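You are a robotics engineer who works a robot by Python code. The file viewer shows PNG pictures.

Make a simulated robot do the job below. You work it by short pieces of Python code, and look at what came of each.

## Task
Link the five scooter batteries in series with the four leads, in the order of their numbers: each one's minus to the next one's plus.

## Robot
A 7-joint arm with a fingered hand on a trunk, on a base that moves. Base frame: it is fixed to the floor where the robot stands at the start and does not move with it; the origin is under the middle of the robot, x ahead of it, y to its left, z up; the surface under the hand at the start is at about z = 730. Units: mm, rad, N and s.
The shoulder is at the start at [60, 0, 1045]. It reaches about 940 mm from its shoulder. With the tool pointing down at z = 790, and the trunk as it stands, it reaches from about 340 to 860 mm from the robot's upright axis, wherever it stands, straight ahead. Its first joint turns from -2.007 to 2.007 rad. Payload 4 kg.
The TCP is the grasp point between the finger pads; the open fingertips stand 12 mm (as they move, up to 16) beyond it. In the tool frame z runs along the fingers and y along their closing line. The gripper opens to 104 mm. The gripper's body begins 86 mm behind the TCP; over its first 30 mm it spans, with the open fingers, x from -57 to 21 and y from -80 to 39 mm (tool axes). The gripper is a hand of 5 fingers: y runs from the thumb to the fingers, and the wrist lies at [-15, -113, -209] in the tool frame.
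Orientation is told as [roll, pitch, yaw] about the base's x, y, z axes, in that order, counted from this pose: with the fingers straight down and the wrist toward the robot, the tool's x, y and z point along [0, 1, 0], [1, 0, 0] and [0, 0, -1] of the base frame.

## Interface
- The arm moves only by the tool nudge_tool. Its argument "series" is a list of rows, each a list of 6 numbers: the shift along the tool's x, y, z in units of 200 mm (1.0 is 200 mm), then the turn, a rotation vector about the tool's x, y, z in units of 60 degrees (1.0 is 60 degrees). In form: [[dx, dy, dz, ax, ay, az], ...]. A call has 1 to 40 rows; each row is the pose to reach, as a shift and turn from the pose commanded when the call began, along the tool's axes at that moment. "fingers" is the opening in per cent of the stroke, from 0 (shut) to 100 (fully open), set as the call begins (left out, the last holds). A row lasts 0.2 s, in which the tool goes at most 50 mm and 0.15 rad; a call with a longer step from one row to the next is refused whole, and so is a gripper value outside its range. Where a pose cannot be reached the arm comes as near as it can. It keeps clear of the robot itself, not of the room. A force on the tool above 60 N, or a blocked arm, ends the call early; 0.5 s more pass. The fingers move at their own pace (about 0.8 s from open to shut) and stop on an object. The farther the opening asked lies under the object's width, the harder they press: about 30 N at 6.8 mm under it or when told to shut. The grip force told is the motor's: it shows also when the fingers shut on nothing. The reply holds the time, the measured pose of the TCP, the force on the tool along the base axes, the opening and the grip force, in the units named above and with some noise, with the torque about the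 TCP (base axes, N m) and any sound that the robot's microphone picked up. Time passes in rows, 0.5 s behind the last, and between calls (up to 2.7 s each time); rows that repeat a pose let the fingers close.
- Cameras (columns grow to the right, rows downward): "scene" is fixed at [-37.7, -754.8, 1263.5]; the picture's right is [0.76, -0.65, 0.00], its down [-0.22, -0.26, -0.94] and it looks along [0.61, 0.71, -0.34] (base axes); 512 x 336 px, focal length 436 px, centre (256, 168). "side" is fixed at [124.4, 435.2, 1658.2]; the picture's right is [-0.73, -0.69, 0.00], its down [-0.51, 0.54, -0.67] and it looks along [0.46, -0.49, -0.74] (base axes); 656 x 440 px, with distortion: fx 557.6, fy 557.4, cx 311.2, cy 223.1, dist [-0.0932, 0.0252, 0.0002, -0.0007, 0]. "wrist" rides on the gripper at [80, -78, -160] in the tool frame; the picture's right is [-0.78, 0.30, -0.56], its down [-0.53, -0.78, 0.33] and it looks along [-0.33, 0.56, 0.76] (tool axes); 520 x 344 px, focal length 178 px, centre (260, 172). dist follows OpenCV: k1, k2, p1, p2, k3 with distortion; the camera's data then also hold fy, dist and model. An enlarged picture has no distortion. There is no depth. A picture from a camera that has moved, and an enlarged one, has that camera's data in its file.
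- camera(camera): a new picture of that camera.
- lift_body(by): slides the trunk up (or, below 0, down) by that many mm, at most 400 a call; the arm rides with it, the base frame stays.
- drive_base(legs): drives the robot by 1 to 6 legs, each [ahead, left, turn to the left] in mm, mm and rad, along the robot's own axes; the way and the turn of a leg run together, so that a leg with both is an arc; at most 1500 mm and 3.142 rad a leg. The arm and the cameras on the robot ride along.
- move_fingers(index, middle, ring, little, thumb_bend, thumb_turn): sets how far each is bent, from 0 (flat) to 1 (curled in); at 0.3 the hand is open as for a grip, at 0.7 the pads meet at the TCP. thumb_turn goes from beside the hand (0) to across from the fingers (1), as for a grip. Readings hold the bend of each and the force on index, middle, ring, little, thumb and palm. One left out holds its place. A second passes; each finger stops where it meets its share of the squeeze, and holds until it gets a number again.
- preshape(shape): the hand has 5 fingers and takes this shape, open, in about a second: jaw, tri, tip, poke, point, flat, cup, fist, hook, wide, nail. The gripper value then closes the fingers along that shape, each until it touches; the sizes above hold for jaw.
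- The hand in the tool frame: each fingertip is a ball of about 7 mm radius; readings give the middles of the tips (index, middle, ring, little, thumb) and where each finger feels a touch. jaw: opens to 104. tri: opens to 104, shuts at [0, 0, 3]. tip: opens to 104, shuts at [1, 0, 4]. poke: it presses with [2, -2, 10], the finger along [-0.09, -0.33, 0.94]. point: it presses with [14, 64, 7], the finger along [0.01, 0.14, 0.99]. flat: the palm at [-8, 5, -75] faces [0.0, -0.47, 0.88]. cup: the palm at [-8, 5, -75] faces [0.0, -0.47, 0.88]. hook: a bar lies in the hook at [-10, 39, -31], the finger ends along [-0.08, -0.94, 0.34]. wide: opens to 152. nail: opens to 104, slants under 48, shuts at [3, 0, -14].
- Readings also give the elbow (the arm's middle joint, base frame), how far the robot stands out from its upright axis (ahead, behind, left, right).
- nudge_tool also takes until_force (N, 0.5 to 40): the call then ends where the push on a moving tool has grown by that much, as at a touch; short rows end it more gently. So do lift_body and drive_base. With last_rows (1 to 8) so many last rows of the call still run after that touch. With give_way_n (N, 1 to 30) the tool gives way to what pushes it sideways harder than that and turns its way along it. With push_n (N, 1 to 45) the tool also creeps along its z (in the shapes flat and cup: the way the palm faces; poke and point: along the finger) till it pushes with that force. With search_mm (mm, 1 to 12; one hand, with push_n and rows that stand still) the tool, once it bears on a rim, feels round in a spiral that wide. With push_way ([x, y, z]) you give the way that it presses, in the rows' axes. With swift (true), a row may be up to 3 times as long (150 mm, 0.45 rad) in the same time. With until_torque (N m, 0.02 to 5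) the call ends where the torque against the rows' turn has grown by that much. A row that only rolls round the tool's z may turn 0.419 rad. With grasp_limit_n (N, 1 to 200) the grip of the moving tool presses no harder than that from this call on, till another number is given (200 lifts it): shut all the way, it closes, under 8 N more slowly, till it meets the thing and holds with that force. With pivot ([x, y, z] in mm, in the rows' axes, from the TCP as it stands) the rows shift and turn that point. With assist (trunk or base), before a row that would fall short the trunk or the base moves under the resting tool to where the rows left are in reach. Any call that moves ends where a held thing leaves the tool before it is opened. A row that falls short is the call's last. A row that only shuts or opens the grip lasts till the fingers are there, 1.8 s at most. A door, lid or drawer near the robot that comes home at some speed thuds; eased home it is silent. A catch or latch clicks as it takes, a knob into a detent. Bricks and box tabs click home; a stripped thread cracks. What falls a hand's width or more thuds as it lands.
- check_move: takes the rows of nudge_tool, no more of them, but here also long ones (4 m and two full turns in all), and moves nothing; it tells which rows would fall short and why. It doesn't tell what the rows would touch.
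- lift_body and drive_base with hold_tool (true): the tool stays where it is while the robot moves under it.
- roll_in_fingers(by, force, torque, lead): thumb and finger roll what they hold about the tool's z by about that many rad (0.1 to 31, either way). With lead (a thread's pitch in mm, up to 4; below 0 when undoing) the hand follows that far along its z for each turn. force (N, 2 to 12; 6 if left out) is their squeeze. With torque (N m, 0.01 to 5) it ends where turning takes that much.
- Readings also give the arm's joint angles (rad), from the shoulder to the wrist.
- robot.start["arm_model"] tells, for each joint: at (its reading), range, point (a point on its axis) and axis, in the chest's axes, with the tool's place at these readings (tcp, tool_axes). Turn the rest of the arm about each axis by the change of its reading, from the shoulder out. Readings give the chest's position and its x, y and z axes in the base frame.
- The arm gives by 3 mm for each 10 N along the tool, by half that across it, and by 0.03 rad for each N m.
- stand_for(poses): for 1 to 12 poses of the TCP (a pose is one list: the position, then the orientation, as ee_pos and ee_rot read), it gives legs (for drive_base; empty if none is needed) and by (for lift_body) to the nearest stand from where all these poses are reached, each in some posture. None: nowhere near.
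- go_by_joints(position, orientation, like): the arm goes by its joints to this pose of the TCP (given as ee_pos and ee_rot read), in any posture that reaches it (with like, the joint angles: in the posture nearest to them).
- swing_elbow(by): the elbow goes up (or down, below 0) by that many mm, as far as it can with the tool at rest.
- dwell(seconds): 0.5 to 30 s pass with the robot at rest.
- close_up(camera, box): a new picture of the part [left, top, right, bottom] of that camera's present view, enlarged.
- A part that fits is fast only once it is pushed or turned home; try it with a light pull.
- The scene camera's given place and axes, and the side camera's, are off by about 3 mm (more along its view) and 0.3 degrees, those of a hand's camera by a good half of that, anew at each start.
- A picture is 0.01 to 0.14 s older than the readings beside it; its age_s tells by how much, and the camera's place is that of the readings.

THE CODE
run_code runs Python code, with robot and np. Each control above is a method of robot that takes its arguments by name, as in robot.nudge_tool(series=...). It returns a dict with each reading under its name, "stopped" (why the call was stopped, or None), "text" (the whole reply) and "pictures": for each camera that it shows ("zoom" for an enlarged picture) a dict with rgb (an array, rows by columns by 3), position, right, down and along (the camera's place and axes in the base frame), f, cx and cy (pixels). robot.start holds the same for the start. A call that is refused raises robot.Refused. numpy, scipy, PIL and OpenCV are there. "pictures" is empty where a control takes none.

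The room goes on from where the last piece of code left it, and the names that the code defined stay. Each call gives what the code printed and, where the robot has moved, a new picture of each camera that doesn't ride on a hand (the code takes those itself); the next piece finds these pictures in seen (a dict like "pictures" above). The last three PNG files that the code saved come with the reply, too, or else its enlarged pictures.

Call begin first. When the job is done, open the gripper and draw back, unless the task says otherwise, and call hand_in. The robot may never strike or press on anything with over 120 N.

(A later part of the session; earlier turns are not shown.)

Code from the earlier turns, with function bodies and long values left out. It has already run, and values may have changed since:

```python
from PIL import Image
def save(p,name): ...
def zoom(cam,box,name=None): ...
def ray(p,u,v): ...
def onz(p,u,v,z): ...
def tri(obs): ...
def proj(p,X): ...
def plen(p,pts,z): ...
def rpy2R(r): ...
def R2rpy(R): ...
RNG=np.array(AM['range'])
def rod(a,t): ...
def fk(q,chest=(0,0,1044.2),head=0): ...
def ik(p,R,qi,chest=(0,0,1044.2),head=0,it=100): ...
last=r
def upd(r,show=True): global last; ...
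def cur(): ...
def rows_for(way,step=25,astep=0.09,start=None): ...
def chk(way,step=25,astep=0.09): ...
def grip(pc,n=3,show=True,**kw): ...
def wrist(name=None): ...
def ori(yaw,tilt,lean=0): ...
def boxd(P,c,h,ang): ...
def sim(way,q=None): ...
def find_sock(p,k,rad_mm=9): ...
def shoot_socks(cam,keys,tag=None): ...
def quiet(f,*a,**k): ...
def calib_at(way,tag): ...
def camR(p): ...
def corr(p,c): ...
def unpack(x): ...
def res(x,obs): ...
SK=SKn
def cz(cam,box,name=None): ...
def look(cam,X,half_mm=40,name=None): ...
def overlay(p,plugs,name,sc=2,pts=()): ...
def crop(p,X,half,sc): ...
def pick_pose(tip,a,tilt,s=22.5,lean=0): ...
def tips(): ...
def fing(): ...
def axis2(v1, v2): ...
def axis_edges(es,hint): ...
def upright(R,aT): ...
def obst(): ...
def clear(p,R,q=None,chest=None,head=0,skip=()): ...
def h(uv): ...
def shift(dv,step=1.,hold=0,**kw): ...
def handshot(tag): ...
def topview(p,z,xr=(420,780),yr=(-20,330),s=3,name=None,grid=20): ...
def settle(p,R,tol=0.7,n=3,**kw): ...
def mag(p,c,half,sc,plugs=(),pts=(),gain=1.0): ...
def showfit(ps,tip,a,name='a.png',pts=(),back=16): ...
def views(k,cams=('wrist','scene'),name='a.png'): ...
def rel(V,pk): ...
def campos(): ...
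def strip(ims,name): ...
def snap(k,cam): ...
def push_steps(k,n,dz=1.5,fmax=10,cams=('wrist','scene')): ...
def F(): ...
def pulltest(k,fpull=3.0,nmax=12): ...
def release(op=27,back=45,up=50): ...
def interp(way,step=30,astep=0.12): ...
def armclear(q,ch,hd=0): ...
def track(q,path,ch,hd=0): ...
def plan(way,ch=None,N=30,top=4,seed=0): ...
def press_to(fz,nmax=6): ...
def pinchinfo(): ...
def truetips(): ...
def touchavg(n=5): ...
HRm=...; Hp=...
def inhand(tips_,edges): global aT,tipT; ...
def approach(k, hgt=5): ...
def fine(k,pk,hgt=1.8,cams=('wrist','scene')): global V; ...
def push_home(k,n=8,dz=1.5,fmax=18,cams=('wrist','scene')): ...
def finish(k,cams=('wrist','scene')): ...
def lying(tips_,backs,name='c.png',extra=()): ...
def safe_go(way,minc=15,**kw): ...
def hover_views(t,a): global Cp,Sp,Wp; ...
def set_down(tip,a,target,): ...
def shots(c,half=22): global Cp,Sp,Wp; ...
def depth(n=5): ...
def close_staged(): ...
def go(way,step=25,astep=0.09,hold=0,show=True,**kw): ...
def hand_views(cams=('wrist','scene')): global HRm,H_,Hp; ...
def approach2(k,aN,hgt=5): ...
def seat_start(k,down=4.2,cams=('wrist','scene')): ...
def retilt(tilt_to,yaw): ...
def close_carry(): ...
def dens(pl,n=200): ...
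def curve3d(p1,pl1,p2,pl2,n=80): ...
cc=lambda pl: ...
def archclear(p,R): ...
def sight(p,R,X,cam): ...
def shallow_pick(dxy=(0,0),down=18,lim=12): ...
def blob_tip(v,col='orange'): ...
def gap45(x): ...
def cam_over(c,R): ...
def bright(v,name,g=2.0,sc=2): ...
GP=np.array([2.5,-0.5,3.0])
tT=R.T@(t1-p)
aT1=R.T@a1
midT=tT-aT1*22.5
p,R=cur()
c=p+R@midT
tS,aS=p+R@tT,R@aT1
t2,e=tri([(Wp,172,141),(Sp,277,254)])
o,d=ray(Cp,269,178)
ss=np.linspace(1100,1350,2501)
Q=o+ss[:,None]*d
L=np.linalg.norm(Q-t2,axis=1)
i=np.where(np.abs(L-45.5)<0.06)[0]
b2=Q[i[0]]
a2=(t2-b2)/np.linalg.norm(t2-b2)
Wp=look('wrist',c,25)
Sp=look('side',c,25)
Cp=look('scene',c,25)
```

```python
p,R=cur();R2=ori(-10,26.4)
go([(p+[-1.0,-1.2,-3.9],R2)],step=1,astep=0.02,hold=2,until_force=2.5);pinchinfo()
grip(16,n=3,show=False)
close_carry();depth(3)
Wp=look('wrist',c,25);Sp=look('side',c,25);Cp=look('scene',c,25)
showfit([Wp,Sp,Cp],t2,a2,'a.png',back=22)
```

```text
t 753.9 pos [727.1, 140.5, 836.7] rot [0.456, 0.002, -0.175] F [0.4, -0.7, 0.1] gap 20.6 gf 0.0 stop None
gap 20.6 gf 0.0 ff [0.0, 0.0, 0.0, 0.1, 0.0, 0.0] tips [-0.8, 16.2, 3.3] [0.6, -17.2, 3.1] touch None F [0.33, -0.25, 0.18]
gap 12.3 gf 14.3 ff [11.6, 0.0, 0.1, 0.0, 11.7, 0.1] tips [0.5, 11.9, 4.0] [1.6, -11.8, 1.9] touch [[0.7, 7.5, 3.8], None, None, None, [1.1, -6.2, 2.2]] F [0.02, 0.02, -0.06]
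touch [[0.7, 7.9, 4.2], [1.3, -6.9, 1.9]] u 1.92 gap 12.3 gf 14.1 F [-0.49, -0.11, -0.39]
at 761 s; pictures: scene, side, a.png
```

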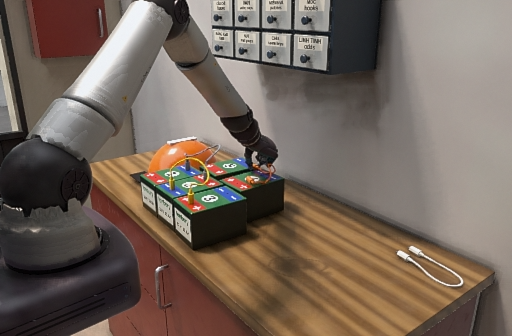

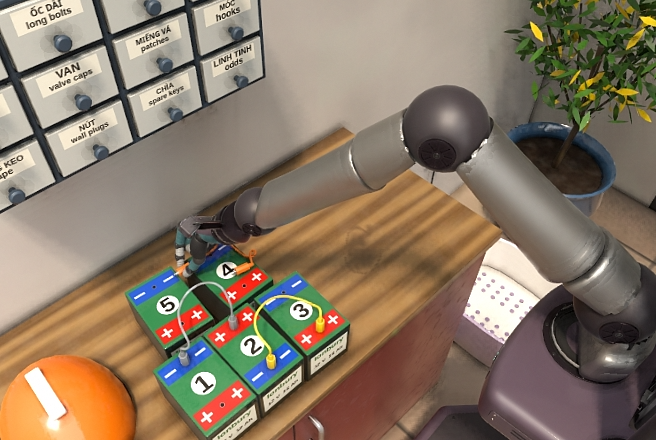

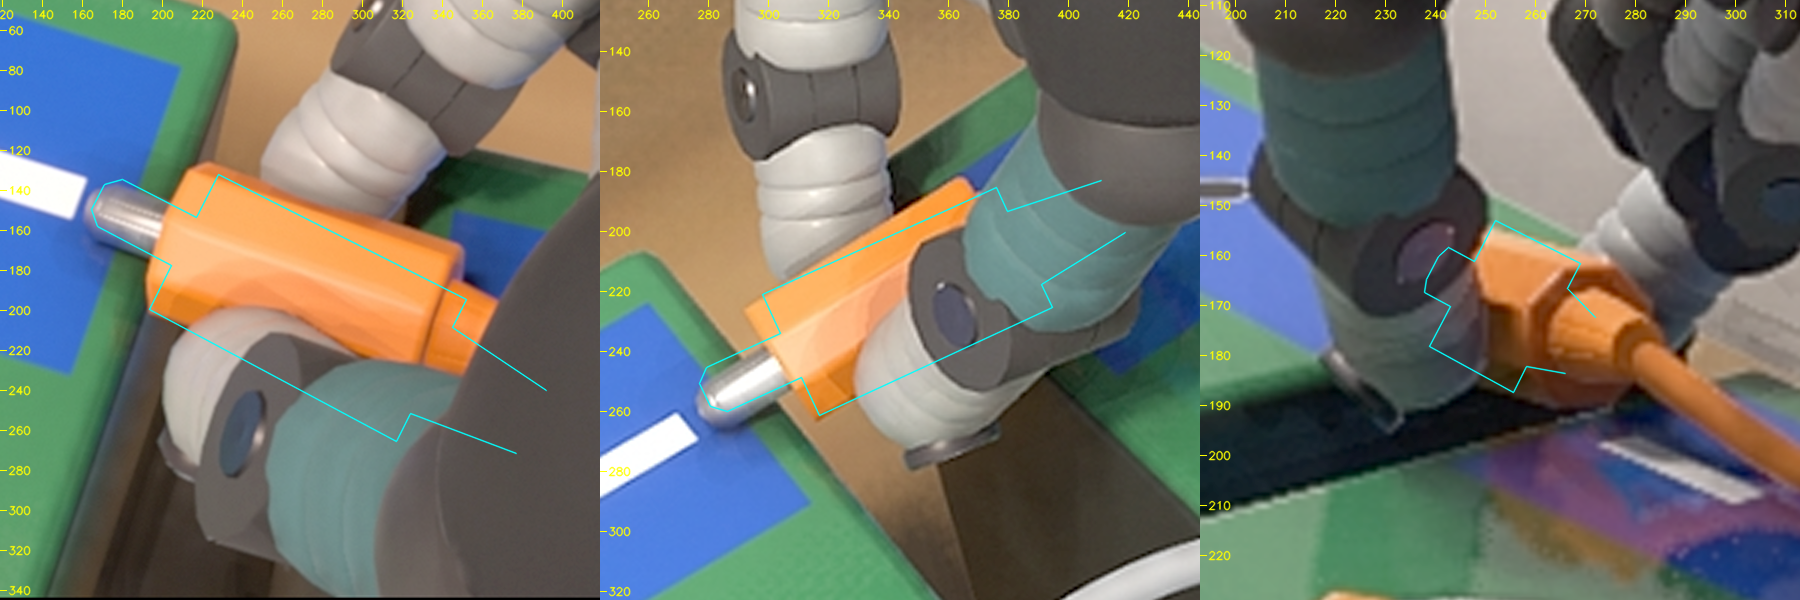

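```python
shift([0,0,12],step=2,hold=2);pinchinfo()
p,R=cur();c=p+R@GP
Wp=look('wrist',c,25);Sp=look('side',c,25);Cp=look('scene',c,25)
showfit([Wp,Sp,Cp],p+R@np.array([21,-1,16.]),R@np.array([0.82,0,0.57]),'a.png',back=22)
```

```text
t 763.0 pos [725.0, 140.8, 849.0] rot [0.456, 0.002, -0.175] F [-0.9, -0.8, -0.3] gap 12.3 gf 13.8 stop None
gap 12.3 gf 13.8 ff [11.9, 0.0, 0.0, 0.1, 11.8, 0.1] tips [0.5, 11.9, 4.0] [1.6, -11.8, 1.9] touch [[0.2, 7.8, 3.8], None, None, None, [1.0, -6.8, 2.2]] F [-0.07, -0.42, 0.1]
at 763 s; pictures: scene, side, a.png
```

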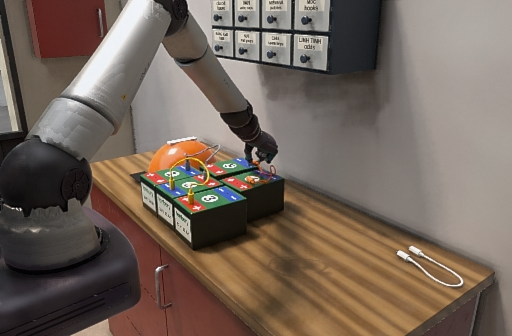

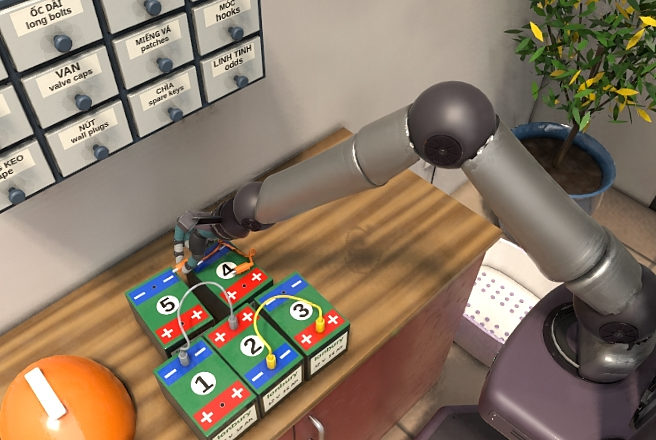

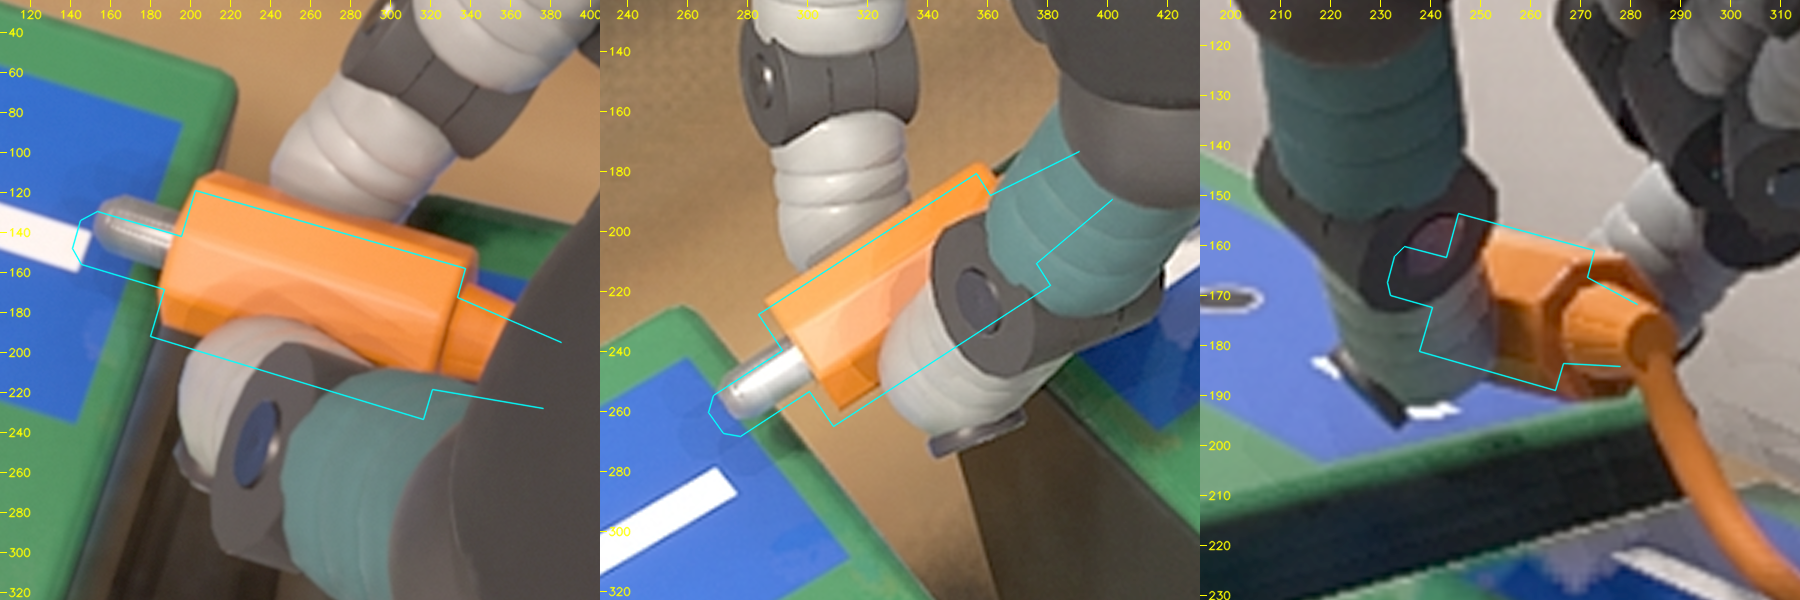

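```python
t3,e=tri([(Wp,152,134),(Sp,272,256)]);o,d=ray(Cp,284,178)
Q=o+ss[:,None]*d;L=np.linalg.norm(Q-t3,axis=1);i=np.where(np.abs(L-45.5)<0.06)[0][0];a3=(t3-Q[i])/45.5
tipT=R.T@(t3-p);aT=R.T@a3;aT/=np.linalg.norm(aT);print(e,'tipT',tipT,'aT',aT,'u',(tipT-aT*(tipT@aT))@[-0.574,0,0.819])
relT=tipT-45.5*aT
def relpose(X,R): return (np.array(X,float)-R@relT,R)
for lean in (0,-15,-25,-35):
  for yaw in (0,30,60):
    w=relpose((712,108,1015),ori(yaw,15,lean));q,e=ik(*w,np.array(last['joint angles']),last['chest position'],it=80)
    print(lean,yaw,w[0].round(),clear(*w,q,last['chest position']),round(e,4),q)
```

```text
[0.24, 0.24] tipT [20.64 -0.21 13.41] aT [ 0.84 -0.01  0.54] u 0.262992832372874
0 0 [ 712.  128. 1009.] (7.3, 'cab') 0.0 [-0.3   0.63  0.16  1.29 -0.26  0.55  0.65]
0 30 [ 702.  125. 1009.] (1.9, 'cab') 0.0 [ 0.17  0.83  0.85  1.19 -0.38  0.7   0.07]
0 60 [ 694.  118. 1009.] (-21.3, 'cab') 0.0 [ 0.22  1.11  1.22  0.91 -0.49  1.12 -0.46]
-15 0 [ 713.  128. 1009.] (17.3, 'cab') 0.0 [-0.59  0.57 -0.23  1.51 -0.3   0.15  0.79]
-15 30 [ 703.  126. 1009.] (10.2, 'cab') 0.0 [ 0.34  0.83  1.    1.44 -0.58  0.32  0.15]
-15 60 [ 695.  119. 1009.] (-8.3, 'cab') 0.0 [ 0.42  1.27  1.51  1.13 -0.66  0.89 -0.48]
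-25 0 [ 714.  128. 1009.] (25.5, 'cab') 0.0 [-0.89  0.63 -0.61  1.63 -0.21 -0.11  0.85]
-25 30 [ 704.  126. 1009.] (20.5, 'cab') 0.0 [ 0.41  0.84  1.02  1.56 -0.95  0.07  0.46]
-25 60 [ 696.  120. 1009.] (3.8, 'cab') 0.0 [ 0.49  1.45  1.71  1.24 -0.84  0.81 -0.48]
-35 0 [ 715.  128. 1010.] (37.4, 'cab') 0.0 [-1.09  0.75 -0.85  1.71 -0.01 -0.35  0.79]
-35 30 [ 705.  127. 1010.] (23.7, 'cab') 0.0 [ 0.08  0.65  0.44  1.66 -0.95 -0.43  0.72]
-35 60 [ 696.  121. 1010.] (17.7, 'cab') 0.0 [ 0.52  1.68  1.91  1.32 -1.03  0.78 -0.51]
at 763 s; pictures: none, as the robot has not moved
```

```python
way=[relpose((700,100,900),ori(-5,20,-8)),relpose((690,95,960),ori(0,15,-16))]
safe_go(way,step=6,astep=0.04,hold=1);pinchinfo()
look('side',[680,90,870],70,'a.png');look('scene',[680,90,890],70,'b.png');
```

```text
sim: clear (49.9, 'bat4') err 0.0001 q [-0.71  0.62 -0.39  1.67 -0.25 -0.05  0.82]
t 767.6 pos [693.2, 116.9, 953.6] rot [0.261, -0.282, 0.0] F [0.6, 0.2, 0.1] gap 12.3 gf 14.5 stop None
gap 12.3 gf 14.5 ff [11.7, 0.0, 0.0, 0.1, 11.8, 0.0] tips [0.5, 11.9, 4.0] [1.6, -11.8, 1.9] touch [[0.8, 6.9, 4.1], None, None, None, [1.0, -7.8, 1.9]] F None
at 768 s; pictures: scene, side, a.png, b.png
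```

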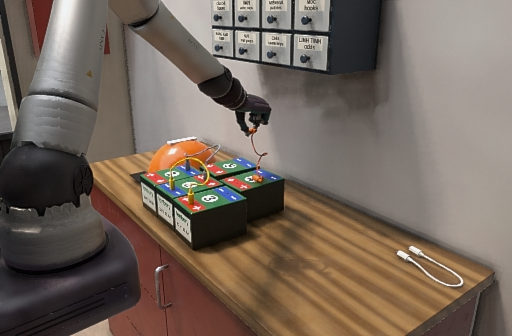

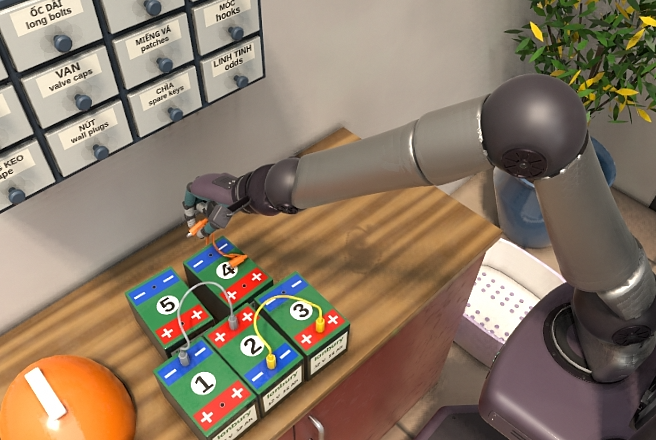

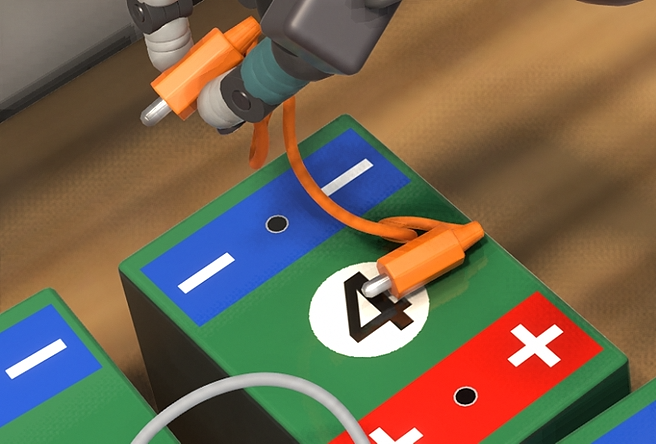

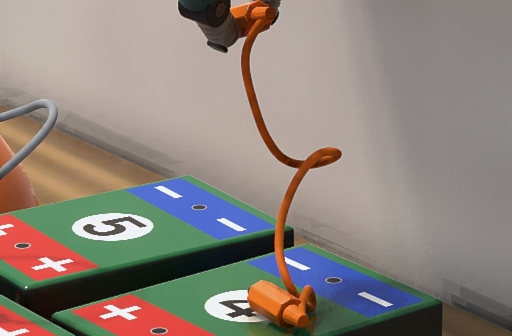

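```python
way=[relpose((690,100,1000),ori(0,15,-20)),relpose((692,104,1025),ori(0,15,-22))]
safe_go(way,step=5,astep=0.04,hold=1);pinchinfo()
Sp=look('side',[680,90,870],50,'a.png');Cp=look('scene',[680,90,900],80,'b.png');
```

```text
sim: clear (33.3, 'cab') err 0.0 q [-0.86  0.55 -0.55  1.66 -0.2  -0.04  0.79]
t 771.5 pos [693.2, 122.1, 1018.8] rot [0.264, -0.379, 0.003] F [0.0, 0.1, -0.5] gap 12.7 gf 14.4 stop None
gap 12.7 gf 14.4 ff [12.6, 0.0, 0.0, 0.0, 12.8, 0.1] tips [0.5, 12.3, 3.5] [1.6, -11.8, 1.9] touch [[0.3, 8.7, 2.9], None, None, None, [0.8, -7.2, 1.8]] F None
at 773 s; pictures: scene, side, a.png, b.png
```

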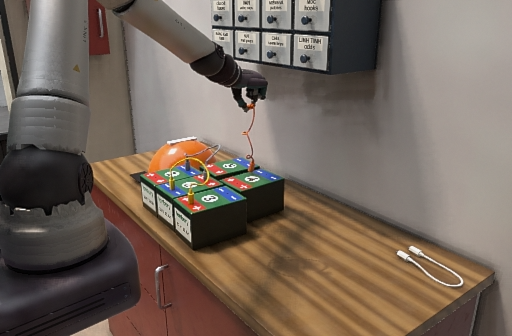

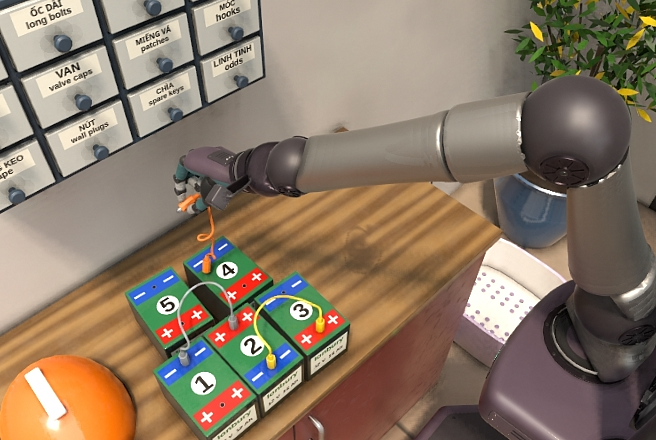

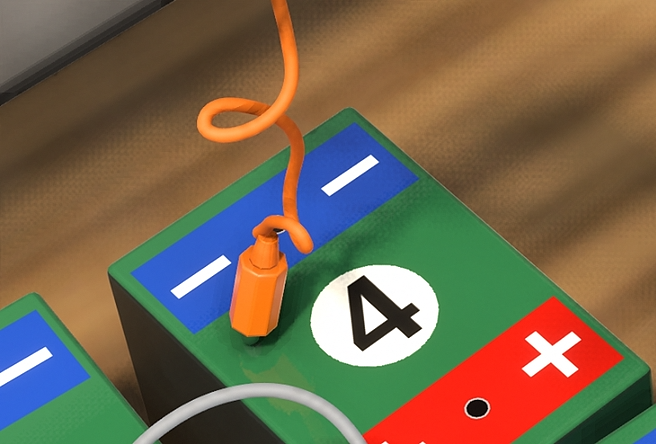

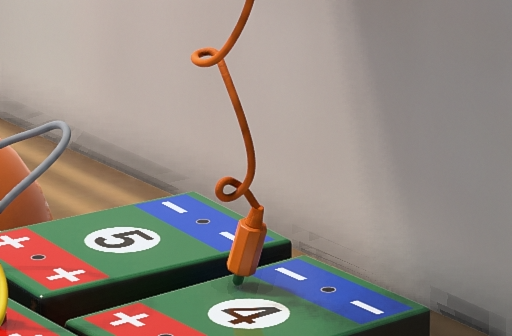

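```python
print(tri([(Sp,251,345),(Cp,236,285)]),tri([(Sp,266,236),(Cp,257,207)]))
way=[relpose((698,75,1014),ori(0,15,-22)),relpose((702,48,990),ori(0,15,-20)),relpose((703,28,955),ori(5,12,-15))]
safe_go(way,step=4,astep=0.04,hold=1);pinchinfo()
Sp=look('side',[690,70,860],50,'a.png');Cp=look('scene',[690,70,880],70,'b.png');
```

```text
(array([690.71, 120.17, 827.56]), [0.55, 0.55]) (array([691.46, 106.53, 870.93]), [2.14, 2.14])
sim: clear (31.7, 'cab') err 0.0001 q [-0.28  0.58 -0.02  1.69 -0.49 -0.06  0.73]
t 779.9 pos [703.6, 48.6, 948.0] rot [0.214, -0.266, 0.078] F [-0.6, 0.2, -0.6] gap 12.7 gf 13.7 stop None
gap 12.7 gf 13.7 ff [12.7, 0.0, 0.0, 0.0, 12.6, 0.1] tips [0.5, 12.3, 3.5] [1.6, -11.8, 1.9] touch [[1.1, 7.2, 3.5], None, None, None, [1.1, -6.1, 1.8]] F None
at 780 s; pictures: scene, side, a.png, b.png
```

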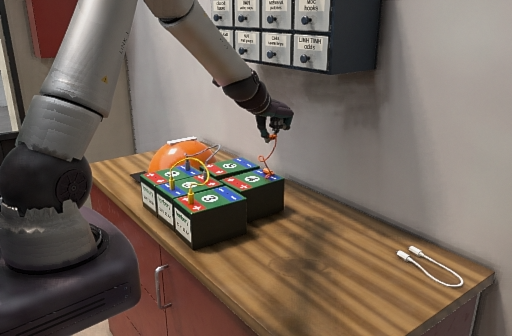

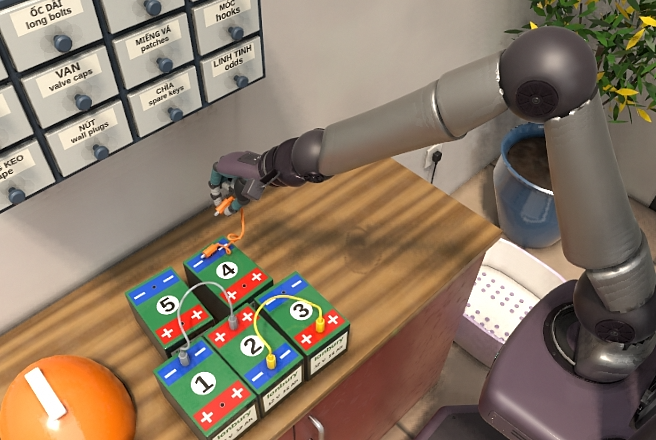

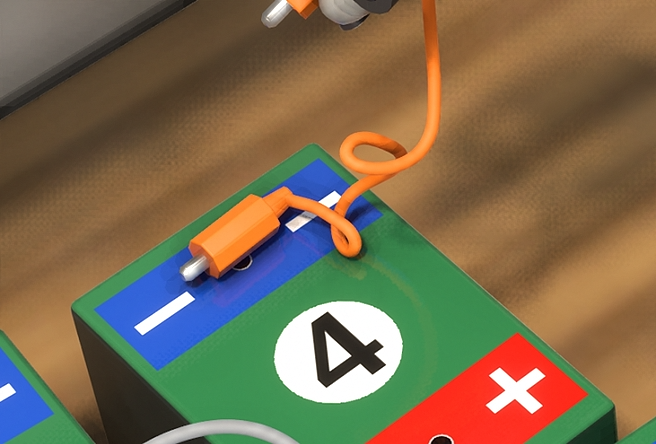

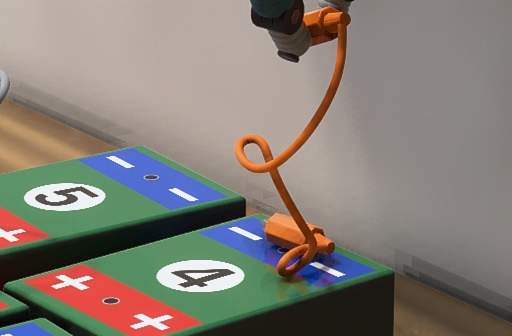

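```python
way1=[relpose((712,60,955),ori(15,8,-15)),relpose((695,100,945),ori(35,0,-12)),relpose((665,110,925),ori(65,-18,-5))]
way2=[relpose((640,100,905),ori(100,-38,0)),relpose((625,90,897),ori(138,-57,0))]
for w in way1+way2: print(w[0].round(),clear(*w),archclear(*w))
o_=plan([cur()]+way1+way2,N=10)
sim(way1+way2)
```

```text
[709.  79. 947.] (66.0, 'cab') {'gray': 108, 'yellow': 153}
[686. 116. 934.] (74.8, 'cab') {'gray': 69, 'yellow': 129}
[653. 117. 909.] (80.5, 'plug2+') {'gray': 32, 'yellow': 95}
[633.  98. 885.] (37.1, 'plug2+') {'gray': 11, 'yellow': 46}
[625.  89. 876.] (43.5, 'bat4') {'gray': 46, 'yellow': 33}
current posture True 24 / 24 margin 0.8 clear 112 jump 0.2 [ 0.7   1.81  1.69  1.57 -0.94  0.91 -2.2 ]
6 margin 0.53 clear 112 jump 0.12 [-0.17  0.58  0.14  1.69  0.64 -0.08 -0.44] [ 0.7   1.55  1.43  1.57 -0.49  0.74 -2.47]
7 margin 0.6 clear 112 jump 0.12 [-0.19  0.58  0.11  1.69  0.5  -0.07 -0.3 ] [ 0.71  1.6   1.48  1.57 -0.6   0.77 -2.4 ]
0 margin 0.8 clear 112 jump 0.2 [-0.31  0.58 -0.05  1.69 -0.46 -0.07  0.72] [ 0.7   1.81  1.69  1.57 -0.94  0.91 -2.2 ]
2 margin 0.6 clear 112 jump 0.21 [ 0.56  1.57  1.76  1.69 -2.26  1.15  1.19] [ 0.68  1.94  1.84  1.57 -1.13  1.03 -2.12]
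sim: clear (36.6, 'plug2+') err 0.0001 q [ 0.71  1.81  1.69  1.57 -0.94  0.91 -2.2 ]
at 780 s; pictures: none, as the robot has not moved
```

```python
safe_go(way1,step=5,astep=0.05,hold=1);pinchinfo()
Sp=look('side',[680,85,865],50,'a.png');Cp=look('scene',[680,85,870],60,'b.png');
```

```text
sim: clear (66.0, 'cab') err 0.0001 q [ 0.25  0.84  0.9   1.62 -0.99  0.27 -0.14]
t 786.3 pos [652.5, 116.7, 909.5] rot [-0.311, -0.082, 1.14] F [0.0, -0.5, -0.4] gap 12.7 gf 13.7 stop None
gap 12.7 gf 13.7 ff [12.7, 0.1, 0.1, 0.0, 12.6, 0.0] tips [0.5, 12.3, 3.5] [1.6, -11.8, 1.9] touch [[0.7, 7.1, 2.8], None, None, None, [1.4, -6.9, 2.4]] F None
at 787 s; pictures: scene, side, a.png, b.png
```

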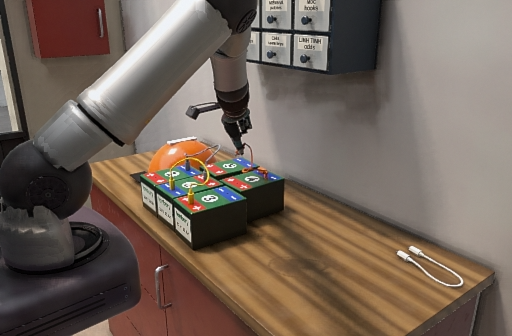

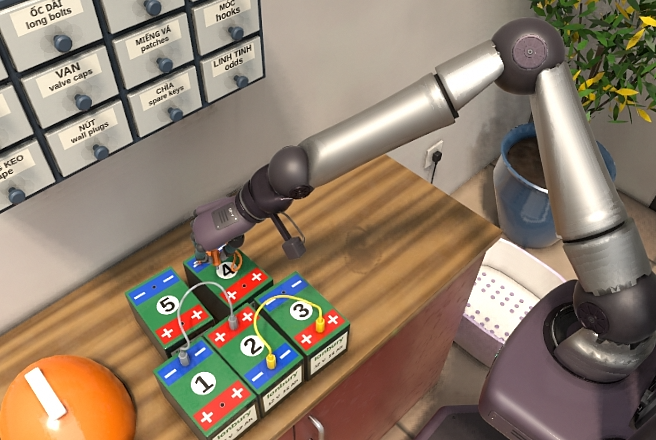

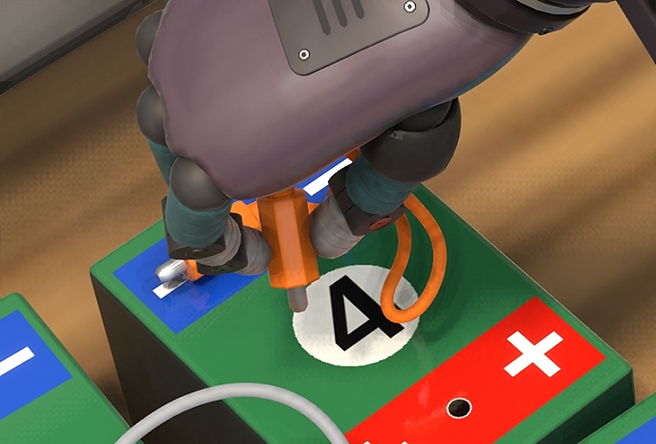

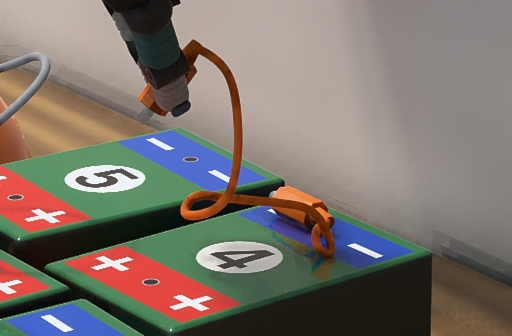

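```python
way2=[relpose((650,116,918),ori(100,-38,0)),relpose((632,116,905),ori(138,-57,0))]
for w in way2: print(w[0].round(),clear(*w),archclear(*w))
safe_go(way2,step=4,astep=0.05,hold=1);pinchinfo()
Sp=look('side',[670,85,855],50,'a.png');Cp=look('scene',[660,85,860],50,'b.png');Wp=look('wrist',[660,85,850],70,'c.png')
```

```text
[643. 114. 898.] (46.8, 'plug2+') {'gray': 8, 'yellow': 62}
[632. 115. 884.] (33.4, 'plug2+') {'gray': 21, 'yellow': 32}
sim: clear (33.4, 'plug2+') err 0.0001 q [ 0.64  1.78  1.7   1.54 -0.95  0.88 -2.16]
t 793.3 pos [631.8, 113.0, 884.0] rot [-1.001, -0.001, 2.407] F [-0.7, 0.0, -0.4] gap 12.7 gf 14.0 stop None
gap 12.7 gf 14.0 ff [12.6, 0.0, 0.1, 0.1, 12.7, 0.1] tips [0.5, 12.3, 3.5] [1.6, -11.8, 1.9] touch [[1.1, 7.7, 3.1], None, None, None, [1.1, -6.6, 2.1]] F None
at 793 s; pictures: scene, side, a.png, b.png, c.png
```

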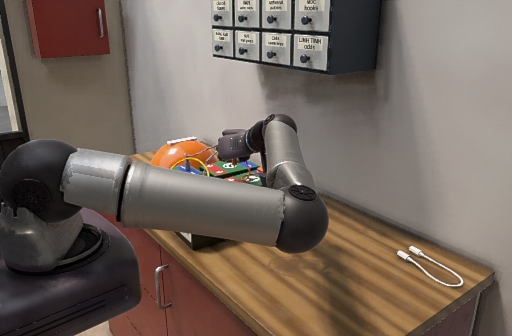

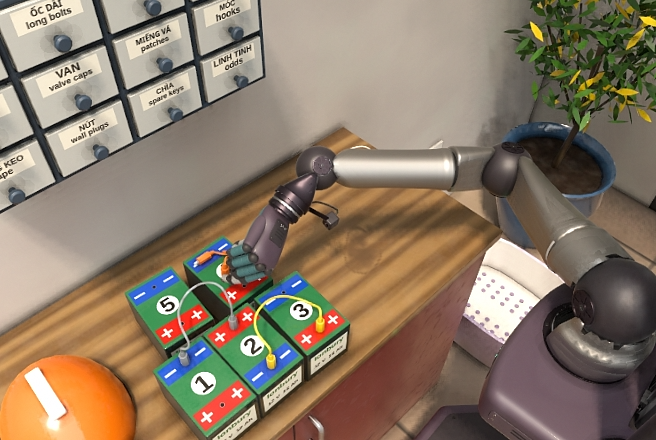

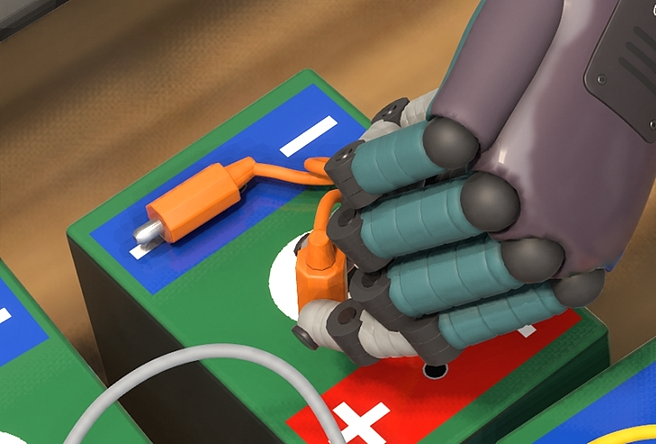

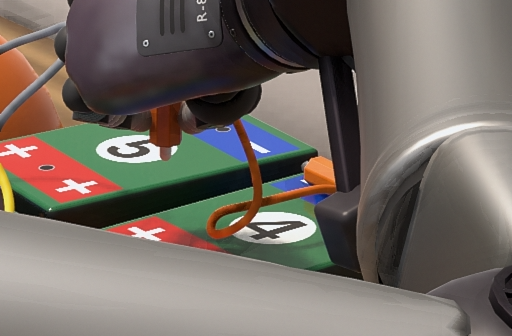

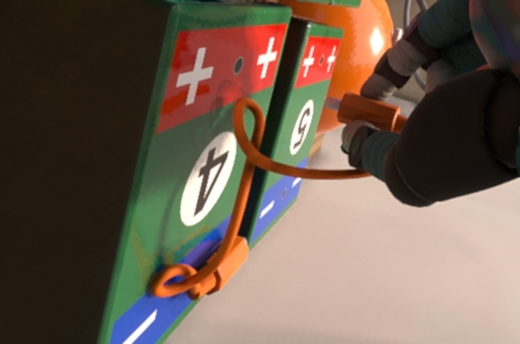

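```python
print(last['elbow'],last['joint angles'])
r=upd(robot.swing_elbow(by=200));print(r['elbow'],r['joint angles']);pinchinfo()
Ri=ori(142,-57)
w=(SK['4+']+[0,0,16]-Ri@tipT,Ri);print(w[0],clear(*w),archclear(*w))
safe_go([w],step=4,astep=0.04,hold=2,until_force=3)
H_=hand_views()
look('scene',[650,75,850],40,'b.png');look('wrist',[640,80,840],50,'c.png');
```

```text
[382.0, -355.7, 968.3] [0.641, 1.772, 1.695, 1.539, -0.929, 0.876, -2.176]
t 794.9 pos [632.5, 114.4, 883.3] rot [-1.001, -0.001, 2.407] F [0.3, 0.6, -0.2] gap 12.7 gf 14.0 stop None
[386.3, -354.4, 1072.2] [0.632, 1.58, 1.396, 1.527, -0.496, 0.693, -2.494]
gap 12.7 gf 14.0 ff [12.5, 0.0, 0.0, 0.1, 12.5, 0.0] tips [0.5, 12.3, 3.5] [1.6, -11.8, 1.9] touch [[-0.2, 7.4, 2.6], None, None, None, [1.2, -6.7, 2.6]] F None
[621.16  88.88 868.92] (36.3, 'bat4') {'gray': 47, 'yellow': 31}
sim: clear (36.3, 'bat4') err 0.0 q [ 0.68  1.62  1.39  1.51 -0.5   0.8  -2.58]
t 797.9 pos [620.1, 88.9, 869.7] rot [-0.991, 0.006, 2.477] F [-0.1, 0.2, 0.6] gap 12.7 gf 14.0 stop None
at 798 s; pictures: scene, side, a.png, b.png, c.png
```

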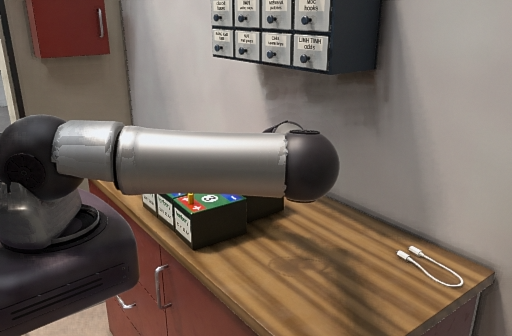

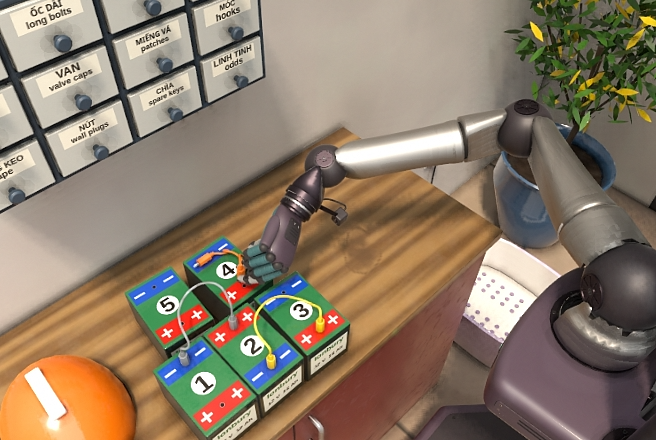

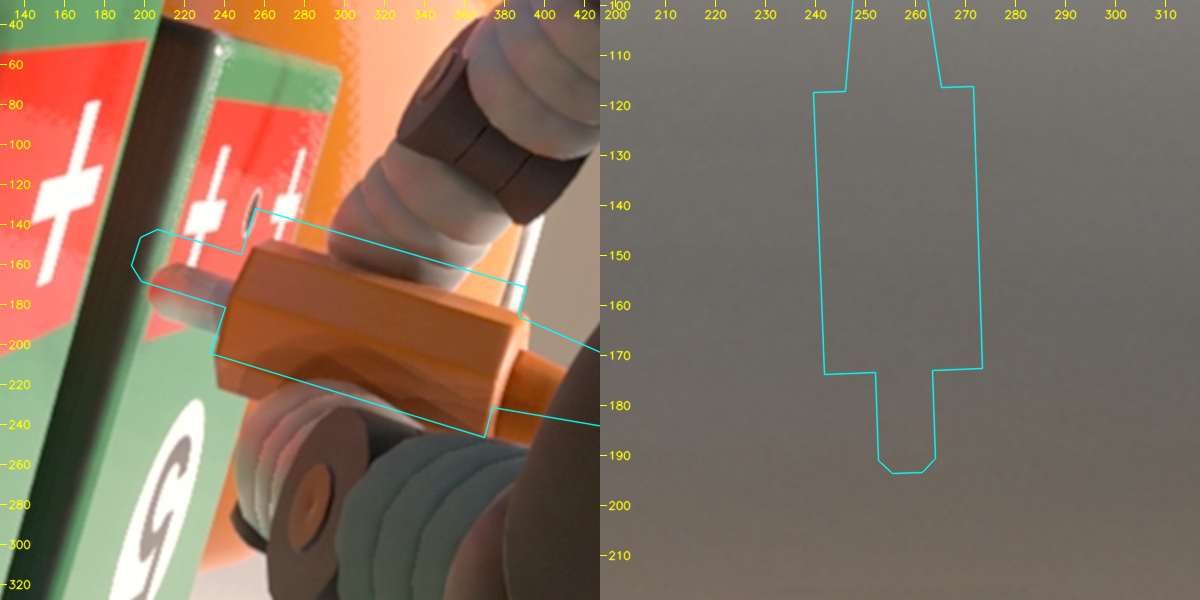

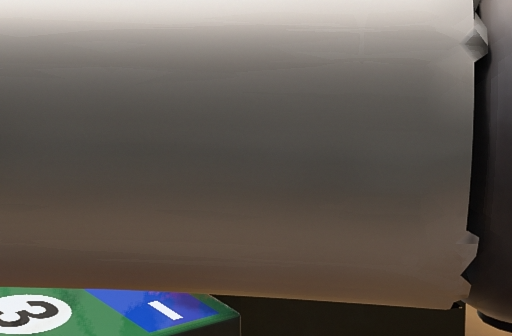

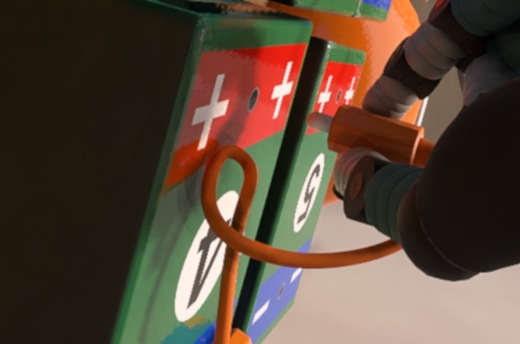

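```python
print(last['elbow'],RNG.round(2).tolist())
r=upd(robot.swing_elbow(by=-150));print(r['elbow'],r['joint angles']);pinchinfo()
print(clear(*cur(),np.array(r['joint angles']),r['chest position']))
H_=hand_views()
look('scene',[650,75,850],40,'b.png');
```

```text
[376.9, -370.1, 1059.8] [[-1.95, 1.95], [-0.31, 2.71], [-2.57, 2.57], [0.03, 2.65], [-2.86, 2.86], [-2.01, 2.01], [-3.0, 3.0]]
t 799.4 pos [620.7, 89.0, 869.8] rot [-0.991, 0.006, 2.477] F [-0.9, -0.8, 0.3] gap 12.7 gf 13.8 stop None
[359.1, -363.6, 962.6] [0.688, 1.899, 1.7, 1.517, -0.974, 0.995, -2.299]
gap 12.7 gf 13.8 ff [12.4, 0.1, 0.1, 0.0, 12.4, 0.0] tips [1.2, 11.5, 2.6] [1.6, -11.8, 1.9] touch [[0.9, 7.7, 3.4], None, None, None, [-0.1, -6.9, 2.6]] F None
(37.1, 'bat4')
at 799 s; pictures: scene, side, a.png, b.png
```

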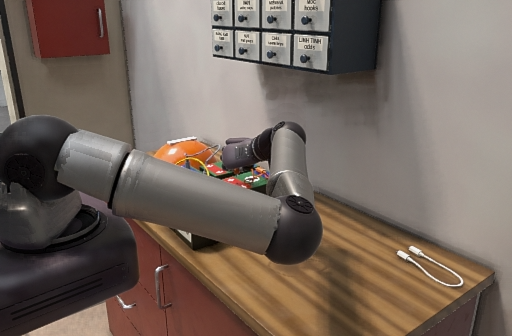

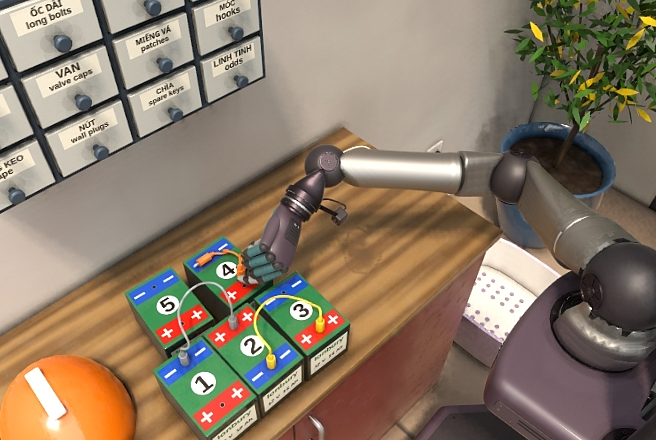

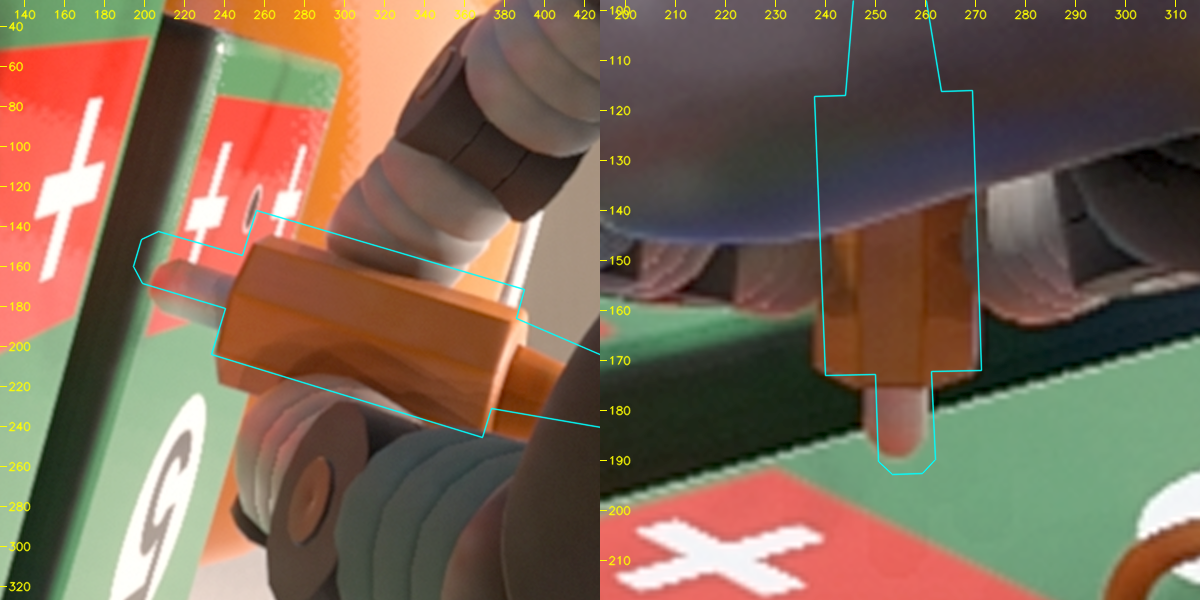

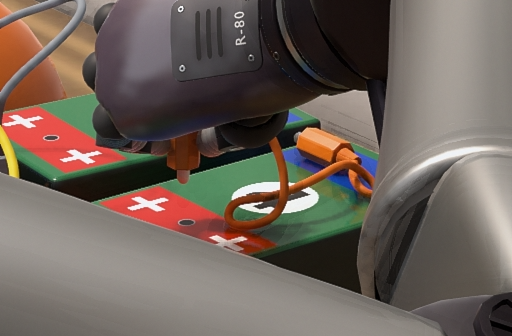

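```python
S_=look('side',Hp+[0,0,5],22)
tip,e=tri([(H_[0],202,171),(H_[1],254,190)]);print(tip,e,HRm.T@(tip-Hp))
Image.fromarray(np.hstack([mag(H_[0],(290,190),100,4,gain=1.5),mag(S_,proj(S_,Hp+[0,0,5]),100,4,[(tip,HRm@aT)],gain=1.3)])).save('a.png')
```

```text
[625.08  95.22 844.57] [1.02, 1.02] [16.94  0.54 20.18]
at 799 s; pictures: a.png
```

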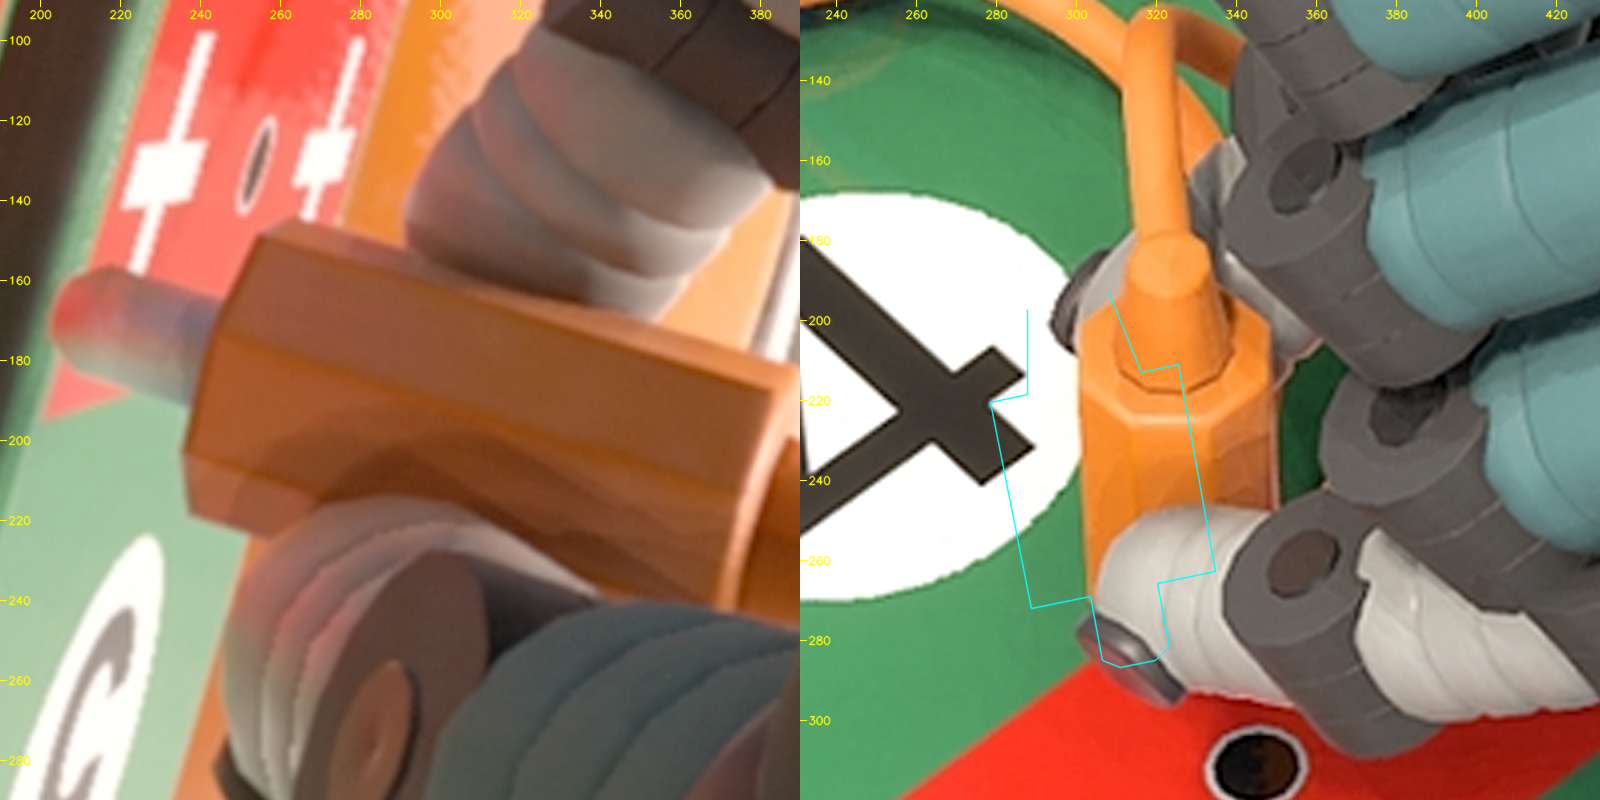

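```python
from scipy.optimize import least_squares
def fitplug(pts,lines,t0,a0,name='a.png',views_=None):
    # pts: (pic,u,v,s) point on axis at distance s behind tip; lines: (pic,(u,v),(u,v)) parallel to the axis; mids: on the axis
    def unpack(x):
        a=np.array(a0,float)/np.linalg.norm(a0);e1=np.cross(a,[0.3,0.5,0.8]);e1/=np.linalg.norm(e1);e2=np.cross(a,e1)
        a=a+e1*x[3]+e2*x[4];return x[:3],a/np.linalg.norm(a)
    def res(x):
        t,a=unpack(x);r=[]
        for pic,u,v,s in pts:
            o,d=ray(pic,u,v)
            if s is None:
                n=np.cross(d,a);r.append((t-o)@n/np.linalg.norm(n))
            else:
                w=t-a*s-o;r+=list(w-d*(w@d))
        for pic,A,B in lines:
            n=np.cross(ray(pic,*A)[1],ray(pic,*B)[1]);n/=np.linalg.norm(n);r.append(60*(n@a))
        return np.array(r)
    s=least_squares(res,np.r_[t0,0,0]);t,a=unpack(s.x);print('tip',t.round(2),'a',a.round(3),'res',s.fun.round(1))
    if views_: showfit(views_,t,a,name,back=20)
    return t,a
t4,a4=fitplug([(H_[0],202,171,0),(H_[1],254,190,0),(S_,323,186,45.5),(S_,324.2,210,None),(S_,326.5,250,None)],
  [(H_[0],(256,149),(381,188)),(H_[0],(244,173),(378,211)),(H_[0],(237,203),(372,243)),(H_[1],(270.3,137),(270,171)),(S_,(300,215),(303,265)),(S_,(348,210),(350,247))],tip,HRm@aT,'a.png',[H_[0],H_[1],S_])
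print(HRm.T@(t4-Hp),HRm.T@a4)
```

```text
tip [623.24  91.88 845.58] a [ 0.03  0.06 -1.  ] res [-1.3  0.2 -0.8  0.8 -0.4  0.5  0.3 -0.1  0.2  0.1  0.2  1.  -0.8 -0.5 -0.5 -0.   0.4]
[18.16 -0.08 16.47] [0.8  0.02 0.6 ]
at 799 s; pictures: a.png
```

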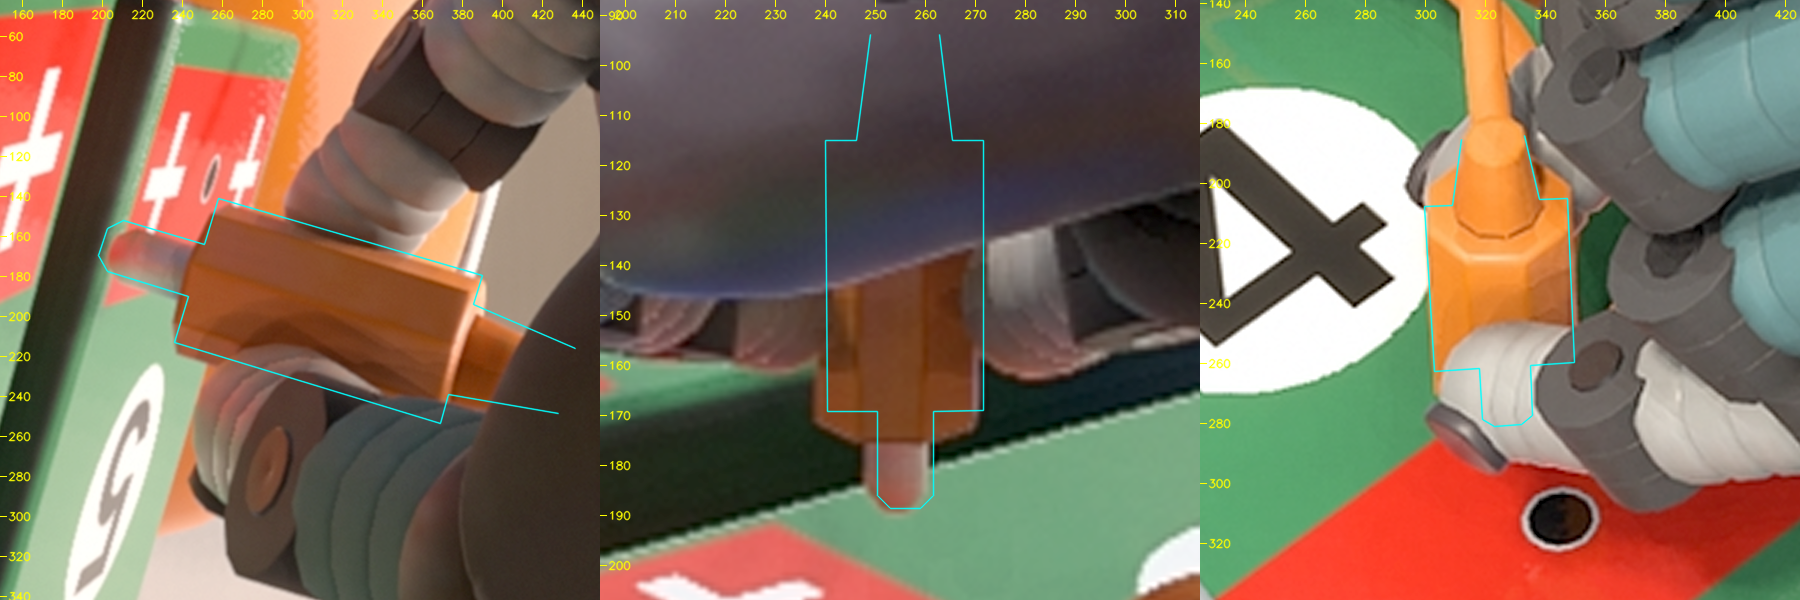

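```python
tipT,aT=HRm.T@(t4-Hp),HRm.T@a4
approach('4+',5);pinchinfo()
V=views('4+',('wrist','scene','side'))
```

```text
clear (10.6, 'bat4')
t 800.8 pos [621.1, 86.5, 857.9] rot [-0.93, 0.019, 2.478] F [0.3, 0.1, 0.2] gap 12.7 gf 14.1 stop None
gap 12.7 gf 14.1 ff [12.3, 0.1, 0.1, 0.1, 12.4, 0.0] tips [1.2, 11.5, 2.6] [1.6, -11.8, 1.9] touch [[1.0, 7.4, 3.4], None, None, None, [1.4, -7.1, 1.5]] F [0.23, 0.14, 0.35]
wrist tip [213.82 169.93] sock [191.93 153.38] [193.93 162.4 ]
scene tip [258.44 187.03] sock [254.63 198.43] None
side tip [329.46 234.43] sock [332.81 248.94] None
tip-sock [ 1.65 -0.74  5.2 ] axis [ 0.  0. -1.]
at 801 s; pictures: scene, side, a.png
```

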